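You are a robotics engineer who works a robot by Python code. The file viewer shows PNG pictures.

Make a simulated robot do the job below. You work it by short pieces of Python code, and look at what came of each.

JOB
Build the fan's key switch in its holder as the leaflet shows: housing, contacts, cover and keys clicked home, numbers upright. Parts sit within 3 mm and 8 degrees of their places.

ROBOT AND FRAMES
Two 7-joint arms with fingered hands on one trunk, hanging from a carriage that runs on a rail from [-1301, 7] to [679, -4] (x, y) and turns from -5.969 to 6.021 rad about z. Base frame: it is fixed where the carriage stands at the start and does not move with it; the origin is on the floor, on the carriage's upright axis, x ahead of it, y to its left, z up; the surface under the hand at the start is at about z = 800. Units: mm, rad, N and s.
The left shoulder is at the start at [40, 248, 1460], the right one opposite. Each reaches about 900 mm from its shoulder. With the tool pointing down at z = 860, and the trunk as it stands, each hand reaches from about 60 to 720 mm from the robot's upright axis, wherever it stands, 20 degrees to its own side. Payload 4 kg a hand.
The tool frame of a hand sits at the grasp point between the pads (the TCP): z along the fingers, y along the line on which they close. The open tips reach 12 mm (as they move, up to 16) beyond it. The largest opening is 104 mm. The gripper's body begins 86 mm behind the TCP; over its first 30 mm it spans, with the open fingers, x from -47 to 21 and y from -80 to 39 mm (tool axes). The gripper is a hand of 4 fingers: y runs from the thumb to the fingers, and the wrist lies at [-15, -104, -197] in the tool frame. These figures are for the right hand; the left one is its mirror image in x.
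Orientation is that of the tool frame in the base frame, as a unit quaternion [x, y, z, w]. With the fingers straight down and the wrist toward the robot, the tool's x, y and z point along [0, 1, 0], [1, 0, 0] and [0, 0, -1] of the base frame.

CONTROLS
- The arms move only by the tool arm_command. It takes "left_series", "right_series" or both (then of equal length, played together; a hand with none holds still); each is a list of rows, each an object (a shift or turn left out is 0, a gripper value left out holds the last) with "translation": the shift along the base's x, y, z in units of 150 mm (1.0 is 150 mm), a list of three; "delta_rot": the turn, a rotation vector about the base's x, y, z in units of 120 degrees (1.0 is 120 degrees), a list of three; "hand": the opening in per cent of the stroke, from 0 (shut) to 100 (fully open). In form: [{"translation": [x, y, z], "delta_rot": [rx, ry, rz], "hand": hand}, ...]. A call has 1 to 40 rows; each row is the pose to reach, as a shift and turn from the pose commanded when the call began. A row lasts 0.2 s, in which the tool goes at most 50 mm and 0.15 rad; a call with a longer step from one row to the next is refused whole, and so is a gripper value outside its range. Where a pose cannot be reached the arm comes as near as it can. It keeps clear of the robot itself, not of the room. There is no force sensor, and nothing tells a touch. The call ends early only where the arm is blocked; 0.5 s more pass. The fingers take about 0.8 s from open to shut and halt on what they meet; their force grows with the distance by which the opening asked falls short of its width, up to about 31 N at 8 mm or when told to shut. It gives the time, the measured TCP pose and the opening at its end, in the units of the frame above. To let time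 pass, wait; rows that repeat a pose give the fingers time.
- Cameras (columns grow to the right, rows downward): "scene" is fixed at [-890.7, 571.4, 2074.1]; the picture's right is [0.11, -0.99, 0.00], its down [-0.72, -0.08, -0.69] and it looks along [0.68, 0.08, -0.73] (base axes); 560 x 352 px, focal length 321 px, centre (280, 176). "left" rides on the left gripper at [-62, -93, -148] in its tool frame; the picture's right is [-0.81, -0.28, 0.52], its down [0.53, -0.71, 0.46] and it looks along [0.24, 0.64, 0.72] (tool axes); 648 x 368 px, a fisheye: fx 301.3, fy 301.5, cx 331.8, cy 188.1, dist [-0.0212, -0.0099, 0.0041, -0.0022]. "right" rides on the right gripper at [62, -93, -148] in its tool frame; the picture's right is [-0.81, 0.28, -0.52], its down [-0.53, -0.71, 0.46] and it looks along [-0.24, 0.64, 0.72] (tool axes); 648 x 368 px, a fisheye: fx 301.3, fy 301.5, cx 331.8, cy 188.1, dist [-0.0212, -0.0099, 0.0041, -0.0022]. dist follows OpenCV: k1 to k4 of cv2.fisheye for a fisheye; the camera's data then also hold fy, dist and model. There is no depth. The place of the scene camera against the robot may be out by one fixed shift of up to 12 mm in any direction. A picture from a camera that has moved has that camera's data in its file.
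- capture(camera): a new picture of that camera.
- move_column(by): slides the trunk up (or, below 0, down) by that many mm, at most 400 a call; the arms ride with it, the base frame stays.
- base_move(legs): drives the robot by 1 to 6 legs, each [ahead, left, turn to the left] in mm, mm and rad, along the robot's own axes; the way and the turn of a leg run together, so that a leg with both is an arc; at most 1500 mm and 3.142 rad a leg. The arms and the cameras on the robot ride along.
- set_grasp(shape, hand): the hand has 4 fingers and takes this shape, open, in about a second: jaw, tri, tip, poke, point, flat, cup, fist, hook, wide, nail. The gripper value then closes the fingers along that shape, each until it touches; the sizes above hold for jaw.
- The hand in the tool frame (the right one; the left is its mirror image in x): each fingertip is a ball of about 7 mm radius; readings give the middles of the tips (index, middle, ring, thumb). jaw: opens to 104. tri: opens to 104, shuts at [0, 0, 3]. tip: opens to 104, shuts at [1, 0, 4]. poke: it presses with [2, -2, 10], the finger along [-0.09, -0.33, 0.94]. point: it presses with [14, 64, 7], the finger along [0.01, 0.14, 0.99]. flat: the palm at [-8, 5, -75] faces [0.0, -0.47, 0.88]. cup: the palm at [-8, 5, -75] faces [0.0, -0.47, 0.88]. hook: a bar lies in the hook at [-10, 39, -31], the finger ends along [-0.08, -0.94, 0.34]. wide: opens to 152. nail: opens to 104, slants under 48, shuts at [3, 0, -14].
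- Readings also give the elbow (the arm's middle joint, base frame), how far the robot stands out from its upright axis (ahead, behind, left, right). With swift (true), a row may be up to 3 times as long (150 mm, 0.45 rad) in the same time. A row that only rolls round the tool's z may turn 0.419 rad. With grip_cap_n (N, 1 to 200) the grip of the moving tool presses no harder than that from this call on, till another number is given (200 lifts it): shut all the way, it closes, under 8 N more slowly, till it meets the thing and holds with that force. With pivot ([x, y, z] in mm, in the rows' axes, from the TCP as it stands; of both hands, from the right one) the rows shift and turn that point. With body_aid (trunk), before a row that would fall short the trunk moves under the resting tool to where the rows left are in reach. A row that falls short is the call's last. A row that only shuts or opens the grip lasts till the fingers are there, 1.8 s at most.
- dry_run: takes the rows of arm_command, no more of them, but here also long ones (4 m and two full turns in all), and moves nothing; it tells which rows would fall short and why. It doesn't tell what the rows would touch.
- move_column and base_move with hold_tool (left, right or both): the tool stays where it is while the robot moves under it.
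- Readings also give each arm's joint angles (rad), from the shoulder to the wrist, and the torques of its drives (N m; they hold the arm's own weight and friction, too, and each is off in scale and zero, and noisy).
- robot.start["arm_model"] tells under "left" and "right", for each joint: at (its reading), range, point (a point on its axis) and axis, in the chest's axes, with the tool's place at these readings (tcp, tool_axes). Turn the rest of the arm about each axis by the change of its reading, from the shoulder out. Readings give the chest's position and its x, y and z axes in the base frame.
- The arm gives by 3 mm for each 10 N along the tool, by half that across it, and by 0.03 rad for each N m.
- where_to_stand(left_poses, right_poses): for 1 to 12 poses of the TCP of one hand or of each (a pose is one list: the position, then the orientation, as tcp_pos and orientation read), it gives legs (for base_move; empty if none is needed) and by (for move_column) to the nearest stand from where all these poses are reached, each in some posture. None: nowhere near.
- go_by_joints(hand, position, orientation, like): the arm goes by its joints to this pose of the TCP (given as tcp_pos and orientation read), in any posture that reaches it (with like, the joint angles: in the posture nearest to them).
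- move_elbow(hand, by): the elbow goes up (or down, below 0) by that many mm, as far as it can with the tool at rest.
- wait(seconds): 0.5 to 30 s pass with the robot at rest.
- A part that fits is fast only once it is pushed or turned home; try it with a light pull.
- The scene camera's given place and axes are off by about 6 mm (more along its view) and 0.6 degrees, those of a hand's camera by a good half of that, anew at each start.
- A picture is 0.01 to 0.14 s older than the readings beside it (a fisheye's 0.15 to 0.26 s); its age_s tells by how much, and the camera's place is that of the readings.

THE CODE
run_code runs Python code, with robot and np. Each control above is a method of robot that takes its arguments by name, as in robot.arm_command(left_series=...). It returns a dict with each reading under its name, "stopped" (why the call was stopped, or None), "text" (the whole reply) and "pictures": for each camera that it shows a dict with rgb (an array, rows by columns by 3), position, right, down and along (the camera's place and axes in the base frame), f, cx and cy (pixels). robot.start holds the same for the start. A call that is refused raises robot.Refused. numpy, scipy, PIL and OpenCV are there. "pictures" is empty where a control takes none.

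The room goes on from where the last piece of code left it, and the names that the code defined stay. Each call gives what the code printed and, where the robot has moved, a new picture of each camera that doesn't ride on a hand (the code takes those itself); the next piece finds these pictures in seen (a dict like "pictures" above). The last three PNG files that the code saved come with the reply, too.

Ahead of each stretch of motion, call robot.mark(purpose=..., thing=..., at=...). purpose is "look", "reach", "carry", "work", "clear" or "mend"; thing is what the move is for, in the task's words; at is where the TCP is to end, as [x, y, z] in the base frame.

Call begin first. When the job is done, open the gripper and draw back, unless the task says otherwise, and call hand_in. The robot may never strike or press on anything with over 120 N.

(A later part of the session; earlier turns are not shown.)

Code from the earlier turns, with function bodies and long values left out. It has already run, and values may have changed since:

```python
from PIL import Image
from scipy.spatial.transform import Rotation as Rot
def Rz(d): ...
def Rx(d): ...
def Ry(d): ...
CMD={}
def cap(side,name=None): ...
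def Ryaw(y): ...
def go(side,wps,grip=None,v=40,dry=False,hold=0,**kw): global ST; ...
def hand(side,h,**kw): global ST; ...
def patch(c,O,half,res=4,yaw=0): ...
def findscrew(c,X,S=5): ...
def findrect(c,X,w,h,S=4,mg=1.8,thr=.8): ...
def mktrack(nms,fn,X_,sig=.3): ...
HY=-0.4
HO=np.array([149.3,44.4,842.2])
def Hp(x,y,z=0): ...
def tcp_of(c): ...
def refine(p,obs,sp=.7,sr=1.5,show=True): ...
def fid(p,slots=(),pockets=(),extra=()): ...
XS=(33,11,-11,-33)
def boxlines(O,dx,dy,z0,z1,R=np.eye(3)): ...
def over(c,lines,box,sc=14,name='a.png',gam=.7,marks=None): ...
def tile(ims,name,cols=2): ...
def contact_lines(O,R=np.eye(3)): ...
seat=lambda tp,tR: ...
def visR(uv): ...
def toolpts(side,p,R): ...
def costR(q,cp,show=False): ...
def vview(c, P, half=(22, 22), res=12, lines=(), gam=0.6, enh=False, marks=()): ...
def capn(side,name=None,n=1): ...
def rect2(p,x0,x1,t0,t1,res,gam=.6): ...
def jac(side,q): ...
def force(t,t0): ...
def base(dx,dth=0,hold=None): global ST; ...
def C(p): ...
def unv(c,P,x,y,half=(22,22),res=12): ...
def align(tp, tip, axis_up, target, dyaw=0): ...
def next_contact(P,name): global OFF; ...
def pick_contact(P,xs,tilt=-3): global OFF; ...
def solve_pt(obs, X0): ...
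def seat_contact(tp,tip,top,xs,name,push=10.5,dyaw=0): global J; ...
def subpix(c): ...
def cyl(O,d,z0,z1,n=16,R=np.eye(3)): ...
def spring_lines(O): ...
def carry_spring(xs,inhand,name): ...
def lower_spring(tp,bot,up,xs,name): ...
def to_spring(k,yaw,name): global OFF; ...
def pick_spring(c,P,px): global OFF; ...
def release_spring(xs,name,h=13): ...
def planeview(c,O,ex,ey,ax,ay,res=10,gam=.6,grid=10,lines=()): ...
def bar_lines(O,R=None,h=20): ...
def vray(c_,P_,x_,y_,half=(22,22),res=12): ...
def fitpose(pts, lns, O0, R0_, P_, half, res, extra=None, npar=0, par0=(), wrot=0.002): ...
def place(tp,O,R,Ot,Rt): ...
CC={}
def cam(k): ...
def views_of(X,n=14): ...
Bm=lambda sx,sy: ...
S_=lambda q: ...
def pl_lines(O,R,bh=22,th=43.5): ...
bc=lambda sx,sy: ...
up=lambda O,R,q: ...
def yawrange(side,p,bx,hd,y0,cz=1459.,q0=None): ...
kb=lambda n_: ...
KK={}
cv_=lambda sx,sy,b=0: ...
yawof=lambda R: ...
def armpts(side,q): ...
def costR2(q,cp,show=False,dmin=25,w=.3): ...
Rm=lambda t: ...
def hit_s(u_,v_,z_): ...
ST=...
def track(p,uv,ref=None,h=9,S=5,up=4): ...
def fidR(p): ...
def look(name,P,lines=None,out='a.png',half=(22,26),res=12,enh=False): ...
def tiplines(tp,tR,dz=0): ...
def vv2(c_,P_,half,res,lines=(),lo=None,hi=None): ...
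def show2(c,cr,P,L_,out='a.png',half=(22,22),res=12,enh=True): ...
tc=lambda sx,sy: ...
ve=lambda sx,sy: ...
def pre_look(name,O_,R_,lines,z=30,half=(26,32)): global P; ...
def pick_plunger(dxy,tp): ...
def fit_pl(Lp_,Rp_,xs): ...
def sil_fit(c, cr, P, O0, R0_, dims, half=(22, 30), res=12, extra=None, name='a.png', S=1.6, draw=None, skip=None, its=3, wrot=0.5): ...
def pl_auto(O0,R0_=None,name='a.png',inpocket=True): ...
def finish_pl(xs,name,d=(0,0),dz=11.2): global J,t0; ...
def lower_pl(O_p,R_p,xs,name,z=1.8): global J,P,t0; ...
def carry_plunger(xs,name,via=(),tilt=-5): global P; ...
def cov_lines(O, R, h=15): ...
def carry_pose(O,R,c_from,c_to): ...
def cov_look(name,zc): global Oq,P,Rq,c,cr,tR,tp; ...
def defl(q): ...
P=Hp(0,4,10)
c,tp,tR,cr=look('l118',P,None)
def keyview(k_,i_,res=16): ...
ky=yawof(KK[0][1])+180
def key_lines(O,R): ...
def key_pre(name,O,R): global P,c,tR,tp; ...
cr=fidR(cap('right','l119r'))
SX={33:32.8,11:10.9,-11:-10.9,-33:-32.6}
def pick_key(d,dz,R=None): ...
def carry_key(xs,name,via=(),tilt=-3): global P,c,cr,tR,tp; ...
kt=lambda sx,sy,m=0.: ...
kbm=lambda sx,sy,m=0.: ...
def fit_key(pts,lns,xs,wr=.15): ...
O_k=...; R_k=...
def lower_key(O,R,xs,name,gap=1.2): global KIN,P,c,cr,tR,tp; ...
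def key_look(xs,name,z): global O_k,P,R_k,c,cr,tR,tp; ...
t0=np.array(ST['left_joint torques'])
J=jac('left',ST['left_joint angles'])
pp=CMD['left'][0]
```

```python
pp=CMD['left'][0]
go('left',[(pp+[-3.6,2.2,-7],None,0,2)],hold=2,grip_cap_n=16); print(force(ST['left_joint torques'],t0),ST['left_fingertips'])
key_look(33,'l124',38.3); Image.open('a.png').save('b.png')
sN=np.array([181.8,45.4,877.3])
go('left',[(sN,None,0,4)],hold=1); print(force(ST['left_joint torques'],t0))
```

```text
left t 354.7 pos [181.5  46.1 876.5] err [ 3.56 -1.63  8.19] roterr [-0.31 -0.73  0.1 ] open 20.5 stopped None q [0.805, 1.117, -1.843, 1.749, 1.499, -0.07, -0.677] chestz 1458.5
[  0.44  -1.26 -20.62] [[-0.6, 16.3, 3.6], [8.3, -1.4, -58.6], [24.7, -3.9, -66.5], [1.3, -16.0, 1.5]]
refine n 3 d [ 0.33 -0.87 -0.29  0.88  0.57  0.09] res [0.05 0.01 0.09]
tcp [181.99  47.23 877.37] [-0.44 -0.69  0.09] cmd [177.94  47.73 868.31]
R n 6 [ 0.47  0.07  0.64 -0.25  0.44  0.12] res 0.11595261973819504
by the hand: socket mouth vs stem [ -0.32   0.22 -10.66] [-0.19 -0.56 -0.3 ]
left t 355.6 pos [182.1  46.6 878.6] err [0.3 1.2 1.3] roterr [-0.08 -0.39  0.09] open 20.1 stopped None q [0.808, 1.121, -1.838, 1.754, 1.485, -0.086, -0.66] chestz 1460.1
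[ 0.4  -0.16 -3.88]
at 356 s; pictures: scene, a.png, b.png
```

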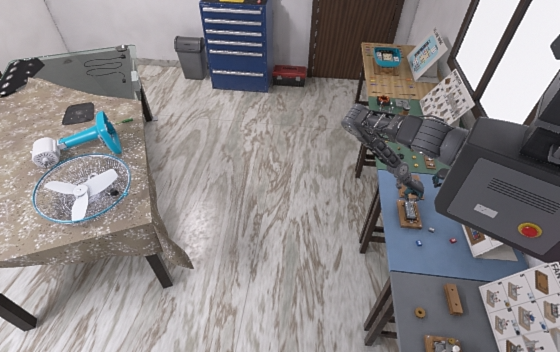

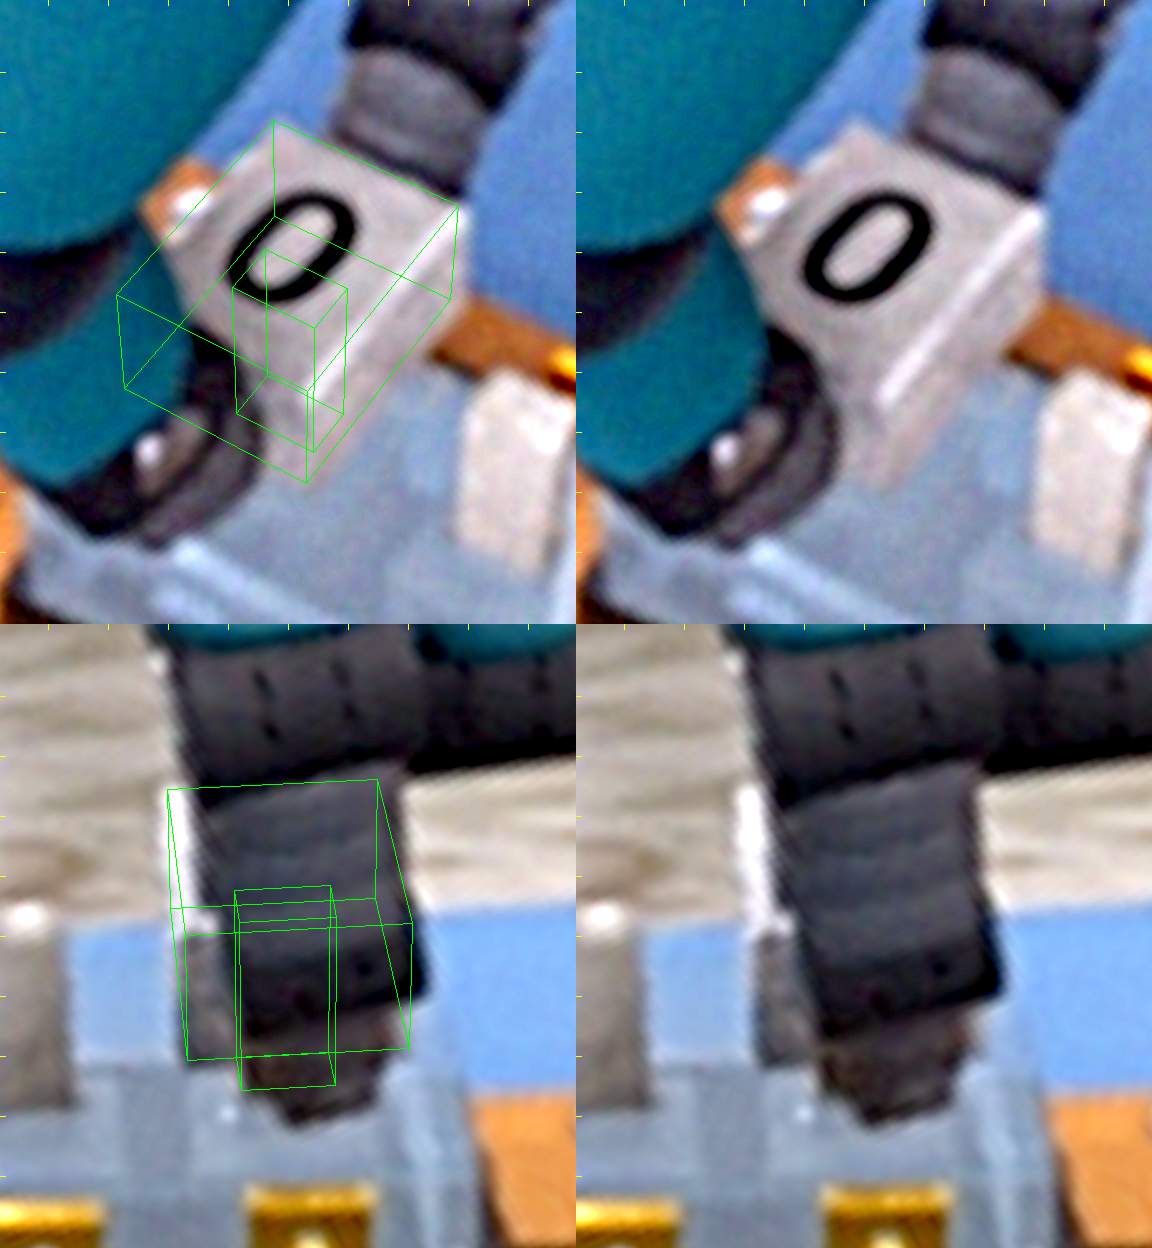

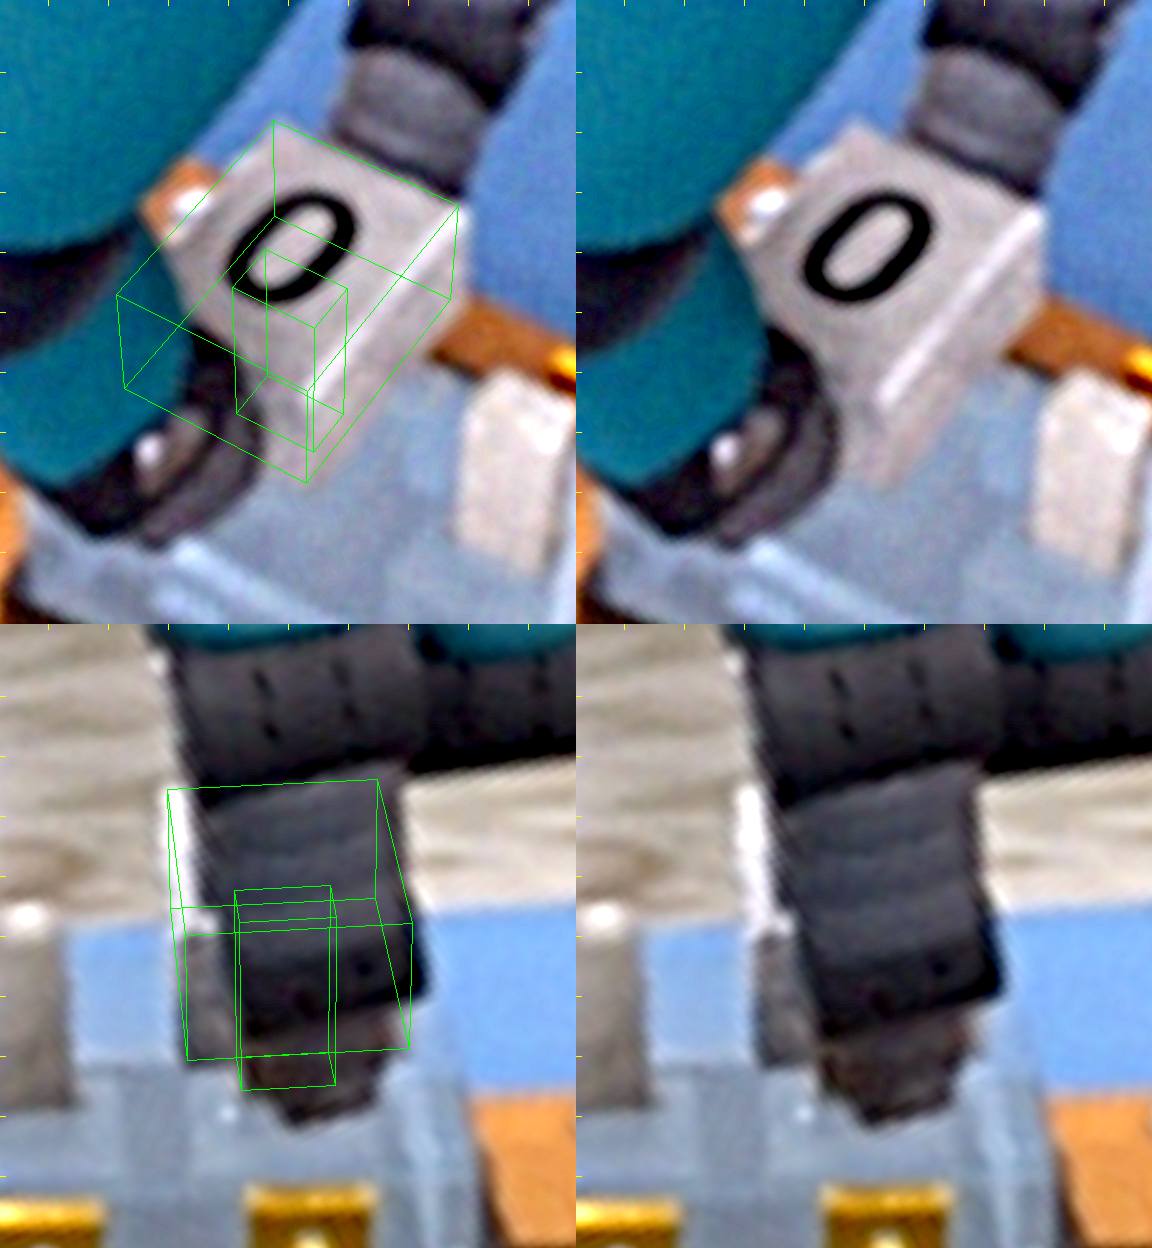

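```python
go('left',[(sN+[0,0,.1],None,0,.05),(sN+[0,0,6.5],None,0,1.5)],hold=3,grip_cap_n=1.5); print(force(ST['left_joint torques'],t0),ST['left_fingertips'])
key_look(33,'l125',38.3)
```

```text
left t 357.7 pos [179.9  46.3 884.5] err [-1.9  0.9  0.7] roterr [ 0.04 -0.39  0.09] open 19.7 stopped None q [0.801, 1.134, -1.819, 1.772, 1.429, -0.099, -0.607] chestz 1460.3
[0.27 0.08 3.11] [[-0.1, 17.5, 4.2], [7.5, -3.8, -51.2], [24.8, -6.1, -58.6], [-0.3, -19.2, 3.5]]
refine n 3 d [0.21 0.04 0.57 0.28 0.15 0.08] res [0.07 0.06 0.01]
tcp [181.77  47.66 884.12] [-0.02 -0.4   0.03] cmd [181.8  45.4 883.8]
R n 6 [-0.35  0.08 -0.32 -0.46 -0.42  0.81] res 0.15423421521765593
by the hand: socket mouth vs stem [-0.61  0.74 -3.92] [ 0.24 -0.27 -0.36]
at 358 s; pictures: scene, a.png
```

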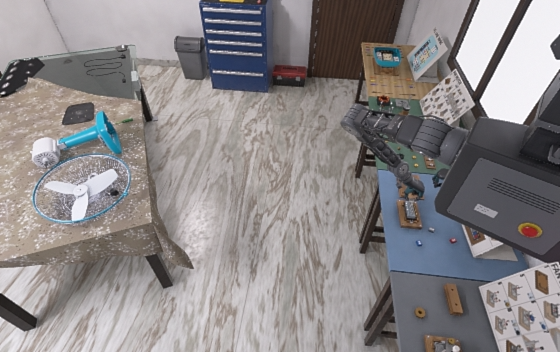

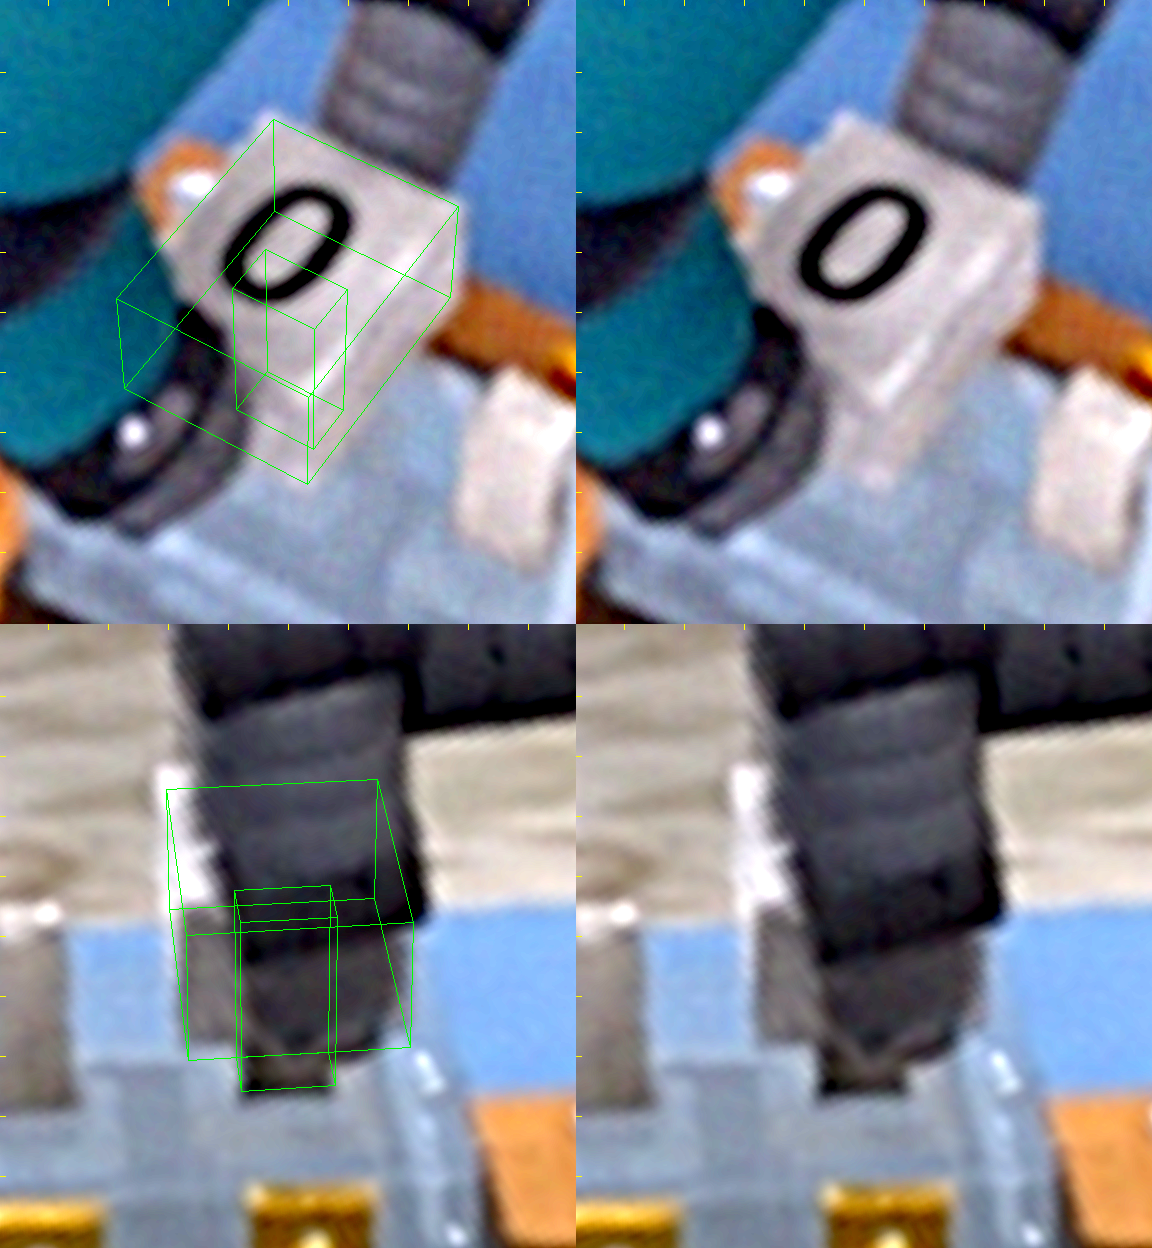

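```python
def to_key(i,name,rise=14,via=()):
    global ky,KOi
    pp=CMD['left'][0]; robot.mark(purpose='clear',thing='key',at=(pp+[0,0,rise]).tolist())
    hand('left',34,grip_cap_n=3)
    KOi=KK[i][0].copy(); KOi[2]=812; ky=yawof(KK[i][1]); nm={1:'grey key 1',2:'blue key 2',3:'red key 3'}[i]
    robot.mark(purpose='reach',thing=nm,at=[KOi[0],KOi[1],813.])
    d=KOi[:2]-pp[:2]; d/=np.linalg.norm(d)
    go('left',[(pp+[0,0,rise],None,34,12),(pp+[d[0]*20,d[1]*20,rise+8],None,38)]+list(via)+[(C([KOi[0]-d[0]*10,KOi[1]-d[1]*10,880]),Ryaw(ky-90)),(C([KOi[0],KOi[1],860]),None),(C([KOi[0],KOi[1],834]),None,38,15)],hold=3)
    key_pre(name,KOi,Rz(ky))
    crr=fidR(cap('right',name+'r')); CC[name+'r']=crr; vv2(crr,Hp(0,4,22),(62,30),12,sum([key_lines(Hp(x_,1.8,38.3),Rz(HY)) for x_ in XS],[])).save('c.png')
to_key(1,'l126')
```

```text
left t 359.1 pos [181.9  46.9 884.4] err [0.1 1.5 0.6] roterr [ 0.04 -0.39  0.09] open 33.0 stopped None q [0.801, 1.136, -1.819, 1.773, 1.428, -0.101, -0.606] chestz 1460.3
[[0.4, 24.7, 5.5], [8.8, -3.9, -47.5], [24.4, -6.5, -56.0], [-0.1, -26.4, 3.4]]
left t 361.7 pos [ 69.3 -50.4 835.3] err [-0.7   0.53  1.9 ] roterr [ 0.01 -0.47  0.08] open 36.6 stopped None q [0.756, 0.768, -1.847, 1.656, 1.194, -0.293, -0.623] chestz 1460.3
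refine n 1 d [ 0.69 -0.38  0.03  0.27  0.44 -0.24] res [0.04]
tcp [ 70.32 -49.84 833.46] read [ 69.3 -50.4 835.3] cmd [ 70.   -50.93 833.4 ] [[-0.4, 26.4, 5.0], [8.8, -3.9, -47.5], [24.4, -6.5, -56.0], [-0.7, -27.3, 3.8]]
R n 5 [-0.21  0.11 -0.22 -0.23 -0.32  0.59] res 0.1122798889417993
at 362 s; pictures: scene, a.png, b.png, c.png
```

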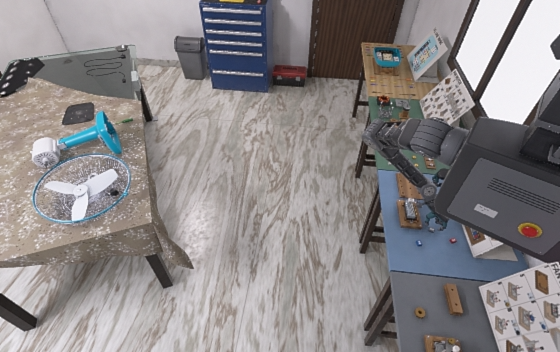

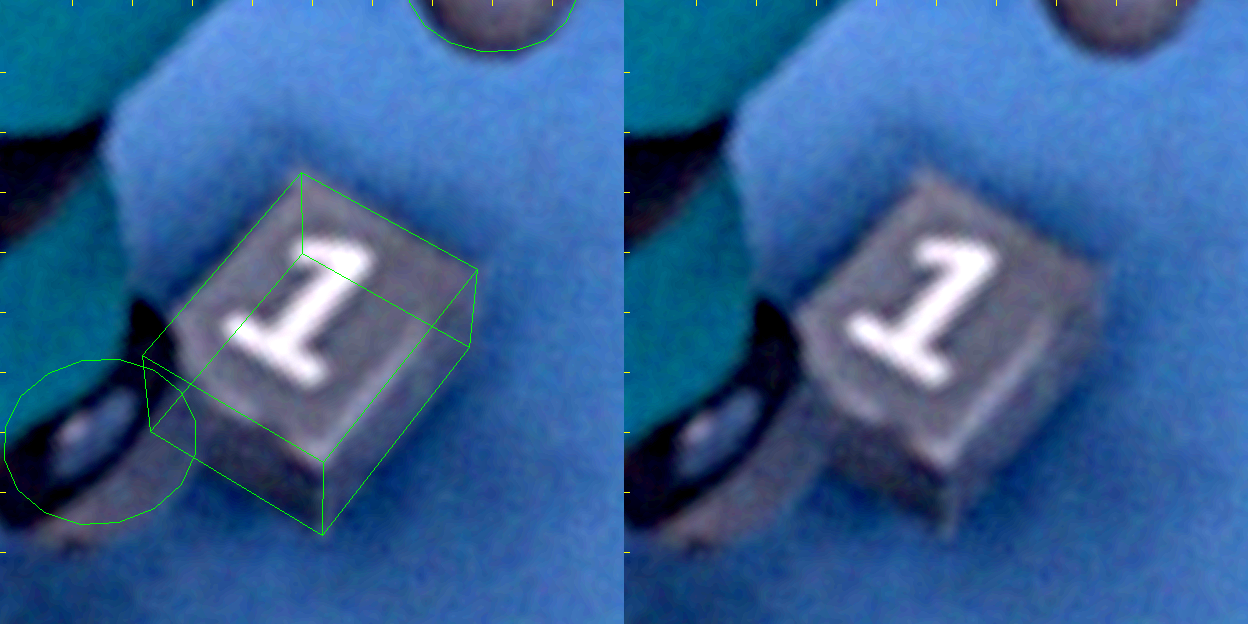

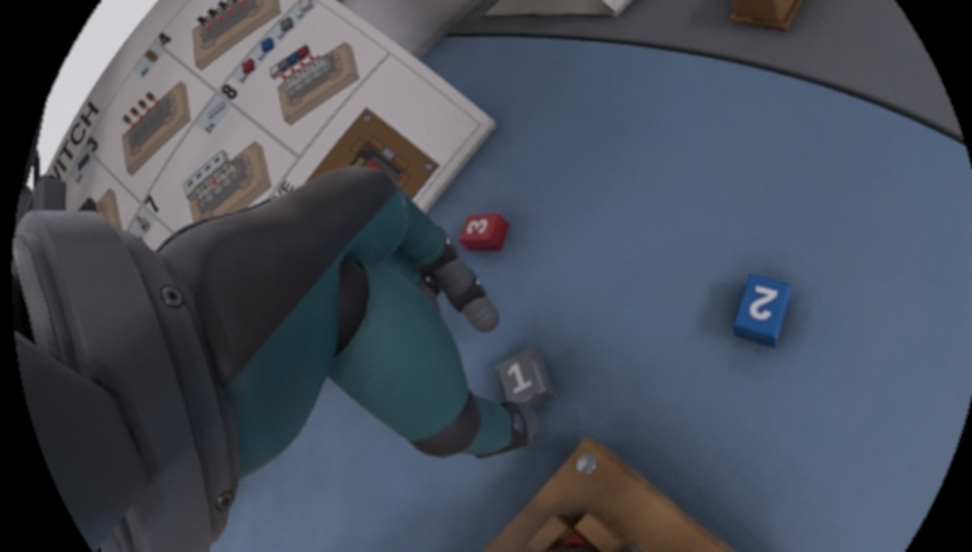

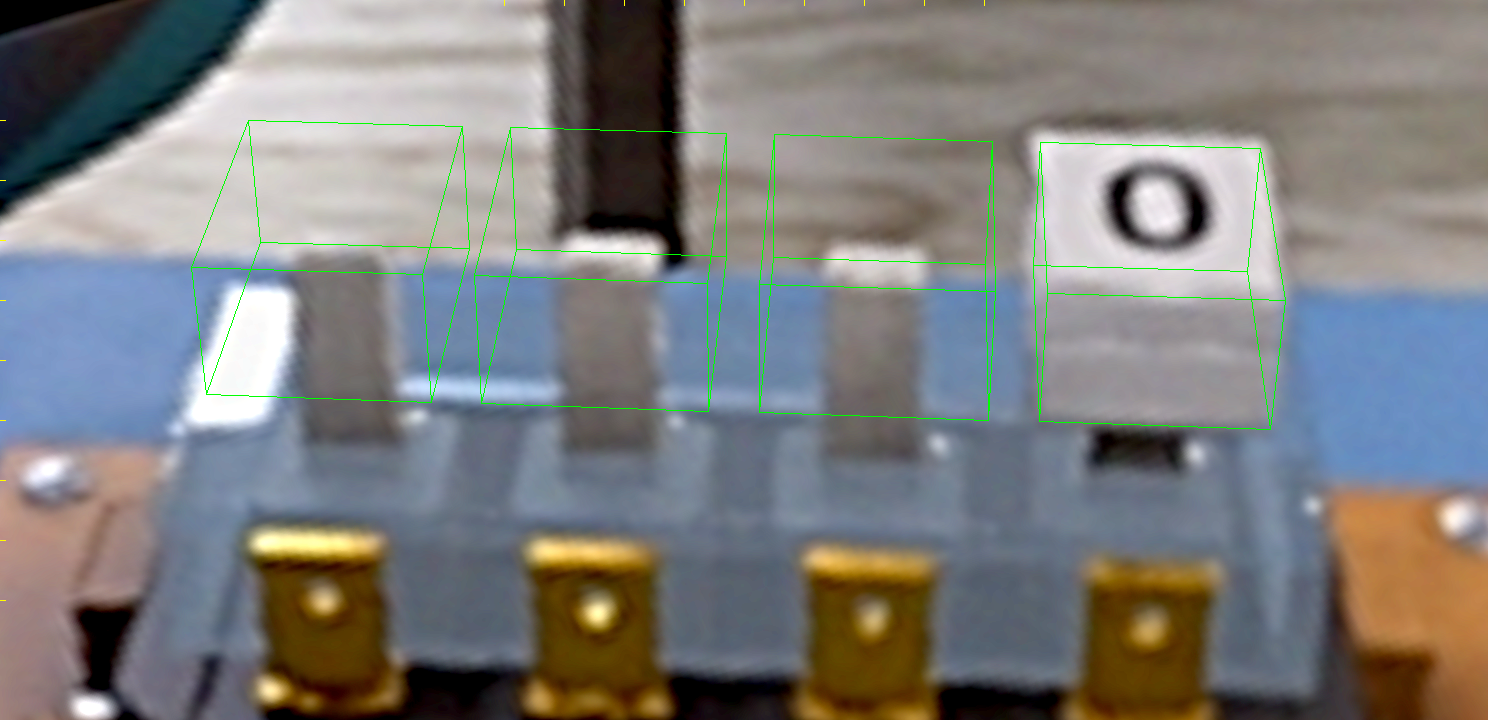

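```python
def carry_key(xs,name,via=(),tilt=-3,nm='key'):
    global P,c,tp,tR,cr
    T_=Hp(SX[xs],1.8); robot.mark(purpose='carry',thing=nm,at=[T_[0],T_[1],880])
    pp,R_=CMD['left']; Rt=Rx(tilt)@Ryaw(-89.8)
    go('left',[(pp+[0,0,15],None,0,10),(np.r_[pp[:2]+.1*(T_[:2]-pp[:2]),885],None)]+list(via)+[(np.array([T_[0]-10,T_[1]-2,910]),Rt),(np.array([T_[0]-.4,T_[1]-.7,902]),None),(np.array([T_[0]-.4,T_[1]-.7,891]),None,0,6)],hold=4,grip_cap_n=8); print(ST['left_fingertips'])
    P=Hp(xs,1.8,41)
    c,tp,tR,cr=look(name,P,key_lines(Hp(SX[xs],1.8,49.5),Rz(HY))+boxlines(Hp(SX[xs],1.8,33.5),8,5,-10,0,Rz(HY)),half=(24,26))
pick_key((-.3,-.2),-21.3)
carry_key(11,'l127',via=[((112,-3,910),Ryaw(-102))],nm='grey key 1')
```

```text
left t 364.3 pos [ 68.6 -49.8 813. ] err [-1.1   1.33  0.9 ] roterr [ 0.01 -0.47  0.08] open 19.3 stopped None q [0.749, 0.724, -1.876, 1.578, 1.276, -0.248, -0.702] chestz 1460.3
[[1.0, 15.7, 4.3], [8.9, -3.0, -52.0], [24.5, -7.5, -60.7], [0.2, -18.9, 3.0]]
left t 367.4 pos [160.   45.7 893.2] err [0.19 0.28 2.2 ] roterr [-0.09 -0.    0.03] open 16.1 stopped None q [0.679, 1.173, -1.698, 1.85, 1.038, -0.133, -0.269] chestz 1460.3
[[-0.1, 14.4, 4.0], [8.9, -2.5, -57.8], [24.5, -3.7, -65.2], [0.2, -18.9, 3.0]]
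refine n 3 d [ 1.01  0.16 -0.12  0.06  0.96 -0.32] res [0.1  0.11 0.07]
tcp [159.86  47.64 892.87] [-0.08 -0.25  0.  ] cmd [159.81  45.42 891.  ]
R n 6 [-0.42  0.11 -0.16 -0.36 -0.36  0.68] res 0.1296235961371508
at 367 s; pictures: scene, a.png
```

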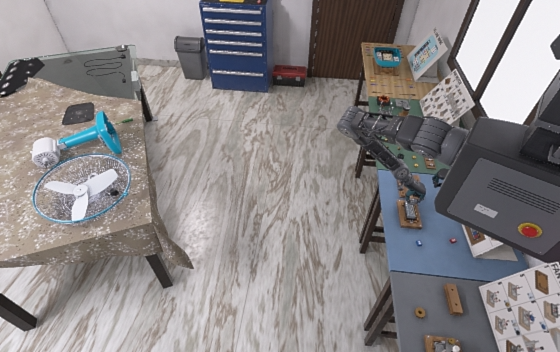

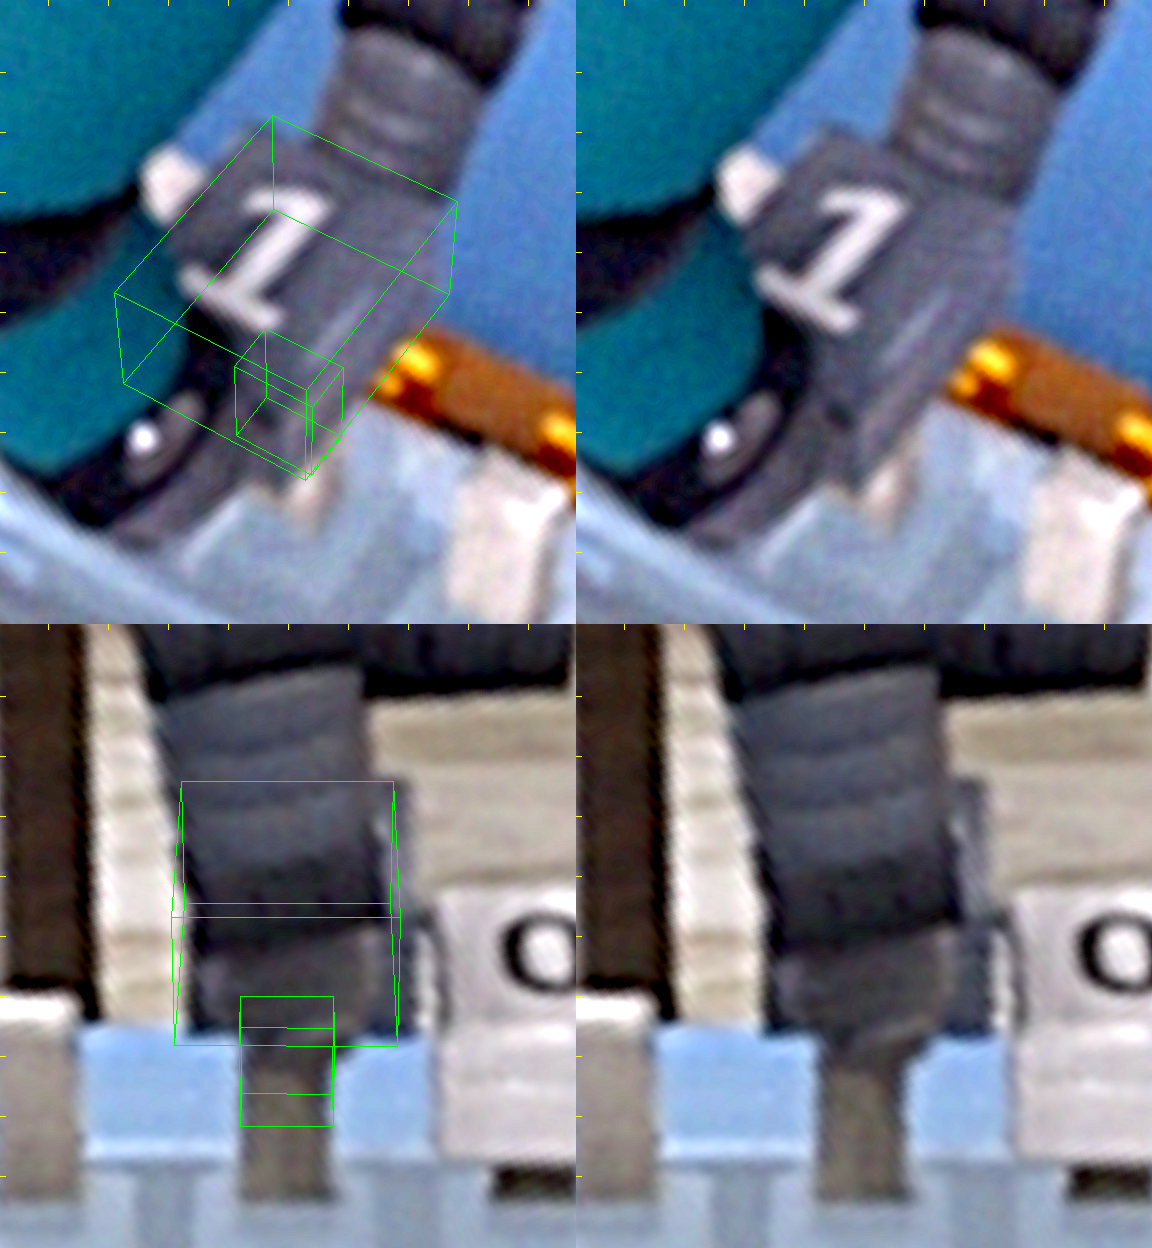

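```python
O_k,R_k=fit_key([(c,252,122,kt(1,-1)),(c,440,207,kt(-1,-1)),(c,436,300,kbm(-1,-1)),(c,285,492,kbm(-1,1)),(cr,410,156,kt(1,1)),(cr,418,288,kt(1,-1)),(cr,416,412,kbm(1,-1)),(cr,190,411,kbm(-1,-1))],
 [(cr,188,360,kt(-1,-1),kbm(-1,-1)),(c,370,385,kbm(-1,-1),kbm(-1,1)),(c,180,208,kt(1,-1),kt(1,1))],11)
```

```text
O [161.41  47.65 891.35] rot [-1.44  0.42 -0.54] par [] res [ 0.   0.   0.   0.3  0.2 -0.1  0.4  0.1  0.   0.1 -0.2  0.1 -0.3 -0.  -0.1 -0.3  0.1  0.2 -0.4 -0.1 -0.3 -0.2 -0.1 -0.2  0.   0.3  0.2]
socket mouth vs stem [1.1  1.23 3.65] pinch [-1.49  2.08 -2.06]
at 367 s; pictures: a.png
```

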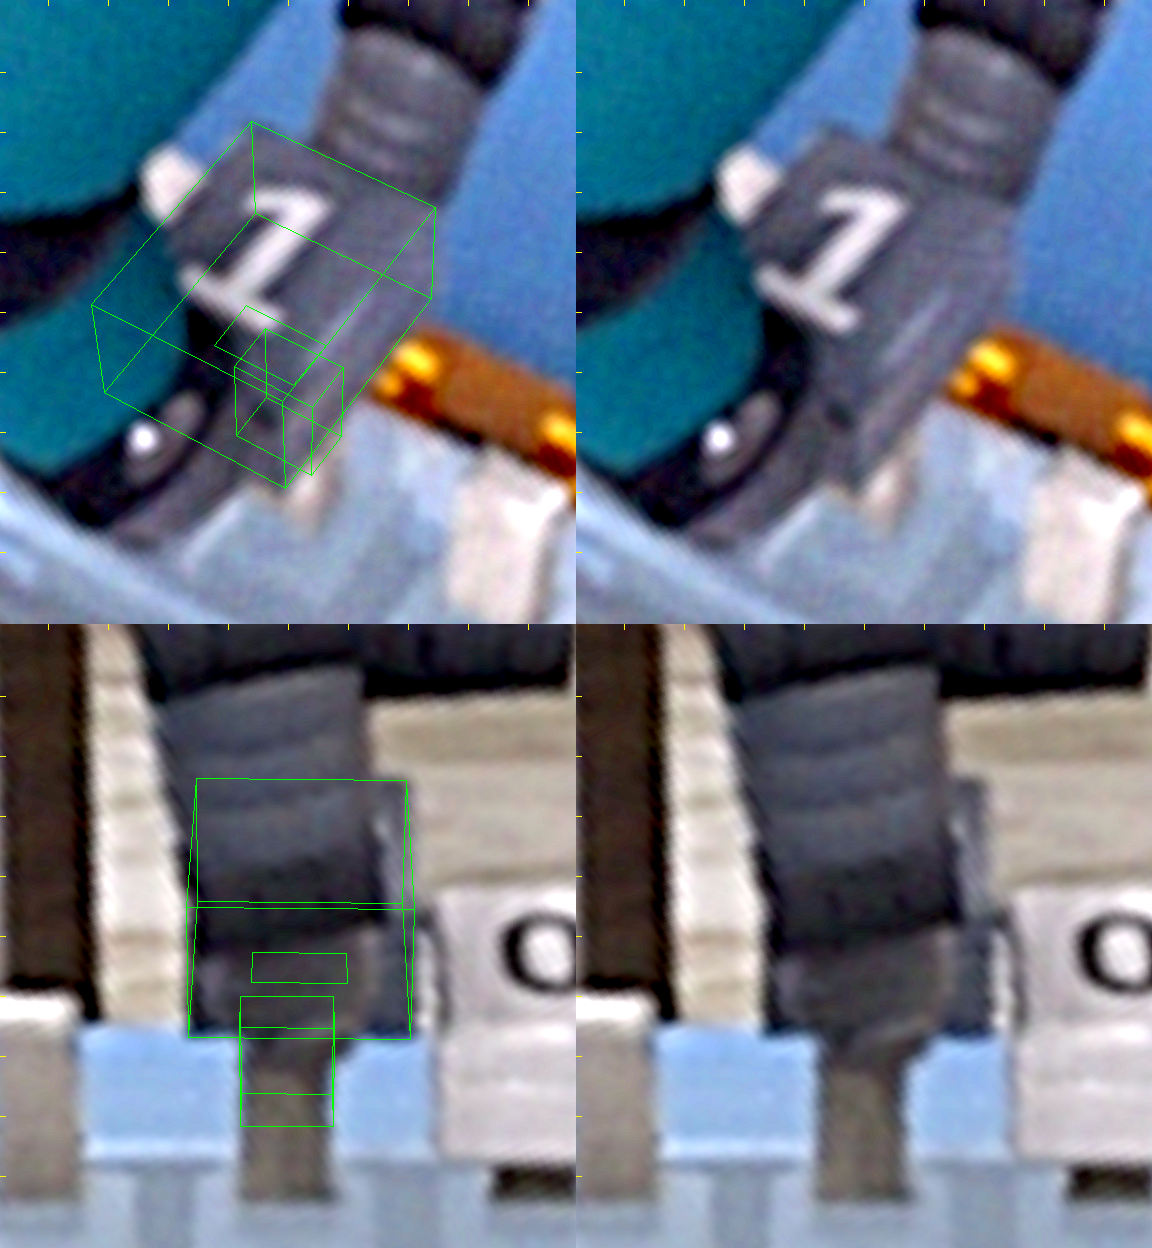

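```python
R_k=Rot.from_rotvec(np.radians([-1.0,.3,-.5])).as_matrix()
def lower_key(O,R,xs,name,gap=1.2,bias=(0,0)):
    global KIN
    KIN=(O,R,c)
    pp,RR=place(tp,O,R,Hp(SX[xs],1.8,45.5+gap),Rz(HY)); pp=pp+[bias[0],bias[1],0]; print(pp-CMD['left'][0])
    go('left',[(pp+[0,0,1.5],RR,0,1.5),(pp,None,0,1.5)],hold=3)
    key_look(xs,name,45.5+gap)
lower_key(O_k,R_k,11,'l128',bias=(-.1,.4))
```

```text
[-1.3  -1.16 -2.46]
left t 369.1 pos [158.7  46.8 888.5] err [ 0.19  2.54 -0.04] roterr [-0.06 -0.27 -0.17] open 16.1 stopped None q [0.62, 1.161, -1.628, 1.85, 0.963, -0.173, -0.216] chestz 1460.3
refine n 3 d [ 0.52 -0.68 -0.11  0.94  0.76  0.16] res [0.08 0.05 0.07]
tcp [158.68  46.05 889.19] [-0.02 -0.2  -0.14] cmd [158.51  44.26 888.54]
R n 6 [-0.44  0.11 -0.12 -0.33 -0.34  0.75] res 0.13847116823237116
by the hand: socket mouth vs stem [ 0.02 -0.03 -0.02] [ 0.06  0.05 -0.54]
at 369 s; pictures: scene, a.png
```

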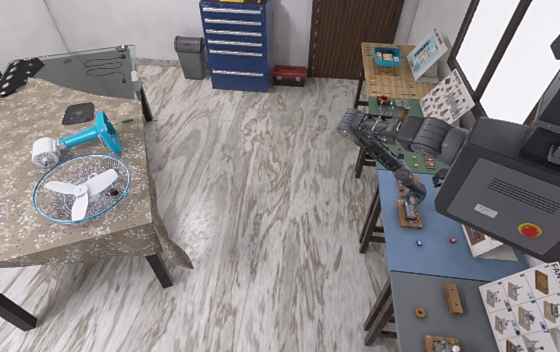

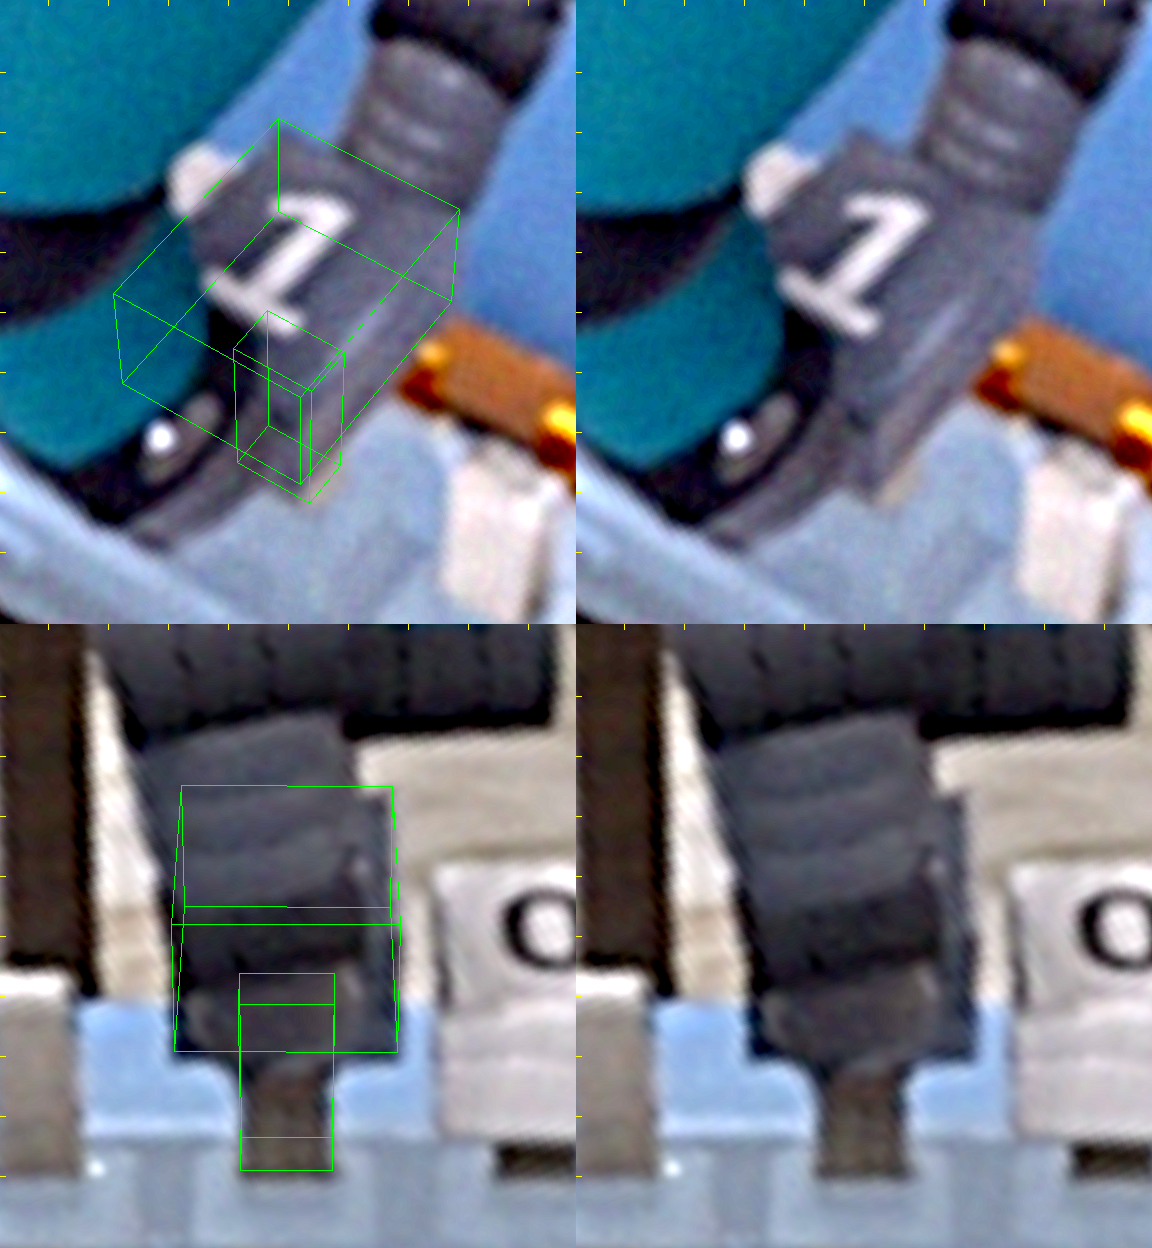

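```python
def seat_key(xs,name,nm,d=(0,0)):
    global t0,J
    depth=O_k[2]-(HO[2]+38.3); print('depth',depth)
    t0=np.array(ST['left_joint torques']); J=jac('left',ST['left_joint angles']); pp=CMD['left'][0]+[d[0],d[1],0]
    s0=pp+[0,0,-depth]; robot.mark(purpose='work',thing=nm,at=s0.tolist())
    go('left',[(s0+[0,0,2],None,0,1.5)],hold=0); F=force(ST['left_joint torques'],t0); print(F)
    if F[2]<-3: print('resists'); return key_look(xs,name+'a',40.3)
    go('left',[(s0,None,0,2),(s0+10.3*np.array([-.37,.21,-1]),None,0,2)],hold=2,grip_cap_n=16); print(force(ST['left_joint torques'],t0),ST['left_fingertips'])
    key_look(xs,name+'a',38.3); Image.open('a.png').save('b.png')
    sN=s0+[0,0,-1.7]
    go('left',[(sN,None,0,4)],hold=1); print(force(ST['left_joint torques'],t0))
    go('left',[(sN+[0,0,.1],None,0,.05),(sN+[0,0,6.3],None,0,1.5)],hold=3,grip_cap_n=1.5); print(force(ST['left_joint torques'],t0),ST['left_fingertips'])
    key_look(xs,name+'b',38.3)
seat_key(11,'l129','grey key 1')
```

```text
depth 7.182011435142385
left t 370.2 pos [158.1  46.  883.2] err [-0.41  1.74 -0.16] roterr [-0.06 -0.16 -0.06] open 16.1 stopped None q [0.618, 1.15, -1.635, 1.833, 0.967, -0.164, -0.222] chestz 1460.3
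[ 0.56 -1.27 -1.64]
left t 372.0 pos [157.5  45.  878.5] err [ 2.8  -1.43  7.44] roterr [-0.29 -0.39 -0.06] open 16.2 stopped None q [0.59, 1.136, -1.616, 1.817, 0.941, -0.154, -0.209] chestz 1460.4
[ -0.2   -1.3  -18.09] [[-0.1, 14.4, 4.0], [8.9, -2.5, -57.8], [24.5, -3.7, -65.2], [0.0, -17.7, 3.3]]
refine n 3 d [ 0.58  0.63 -0.53 -0.62  0.73  0.58] res [0.06 0.09 0.07]
tcp [157.46  45.64 878.64] [-0.28 -0.36 -0.11] cmd [154.7   46.43 871.06]
R n 6 [ 0.44 -0.13  0.46 -0.22  0.18  0.2 ] res 0.11256978993380073
by the hand: socket mouth vs stem [ -1.16  -0.5  -10.56] [-0.19 -0.1  -0.51]
left t 372.9 pos [159.5  45.5 881.6] err [0.99 1.24 1.94] roterr [-0.06 -0.27  0.06] open 15.8 stopped None q [0.614, 1.141, -1.635, 1.822, 0.967, -0.159, -0.222] chestz 1460.1
[ 0.23 -0.43 -3.06]
left t 375.1 pos [158.5  44.7 886.4] err [-0.01  0.44  0.44] roterr [-0.06 -0.27  0.06] open 16.0 stopped None q [0.613, 1.152, -1.625, 1.84, 0.958, -0.171, -0.215] chestz 1460.3
[-0.03 -0.22  3.45] [[0.2, 15.6, 5.3], [7.5, -3.9, -50.7], [24.7, -6.0, -57.9], [0.5, -20.7, 2.6]]
refine n 3 d [-0.33  0.23 -0.07 -0.39 -0.39 -0.16] res [0.1  0.08 0.04]
tcp [157.95  44.99 886.03] [-0.06 -0.28 -0.2 ] cmd [158.51  44.26 885.96]
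R n 6 [-0.34  0.04 -0.33 -0.52 -0.5   0.81] res 0.13145446913624426
by the hand: socket mouth vs stem [-0.69 -1.09 -3.17] [ 0.03 -0.03 -0.6 ]
at 375 s; pictures: scene, b.png, a.png
```

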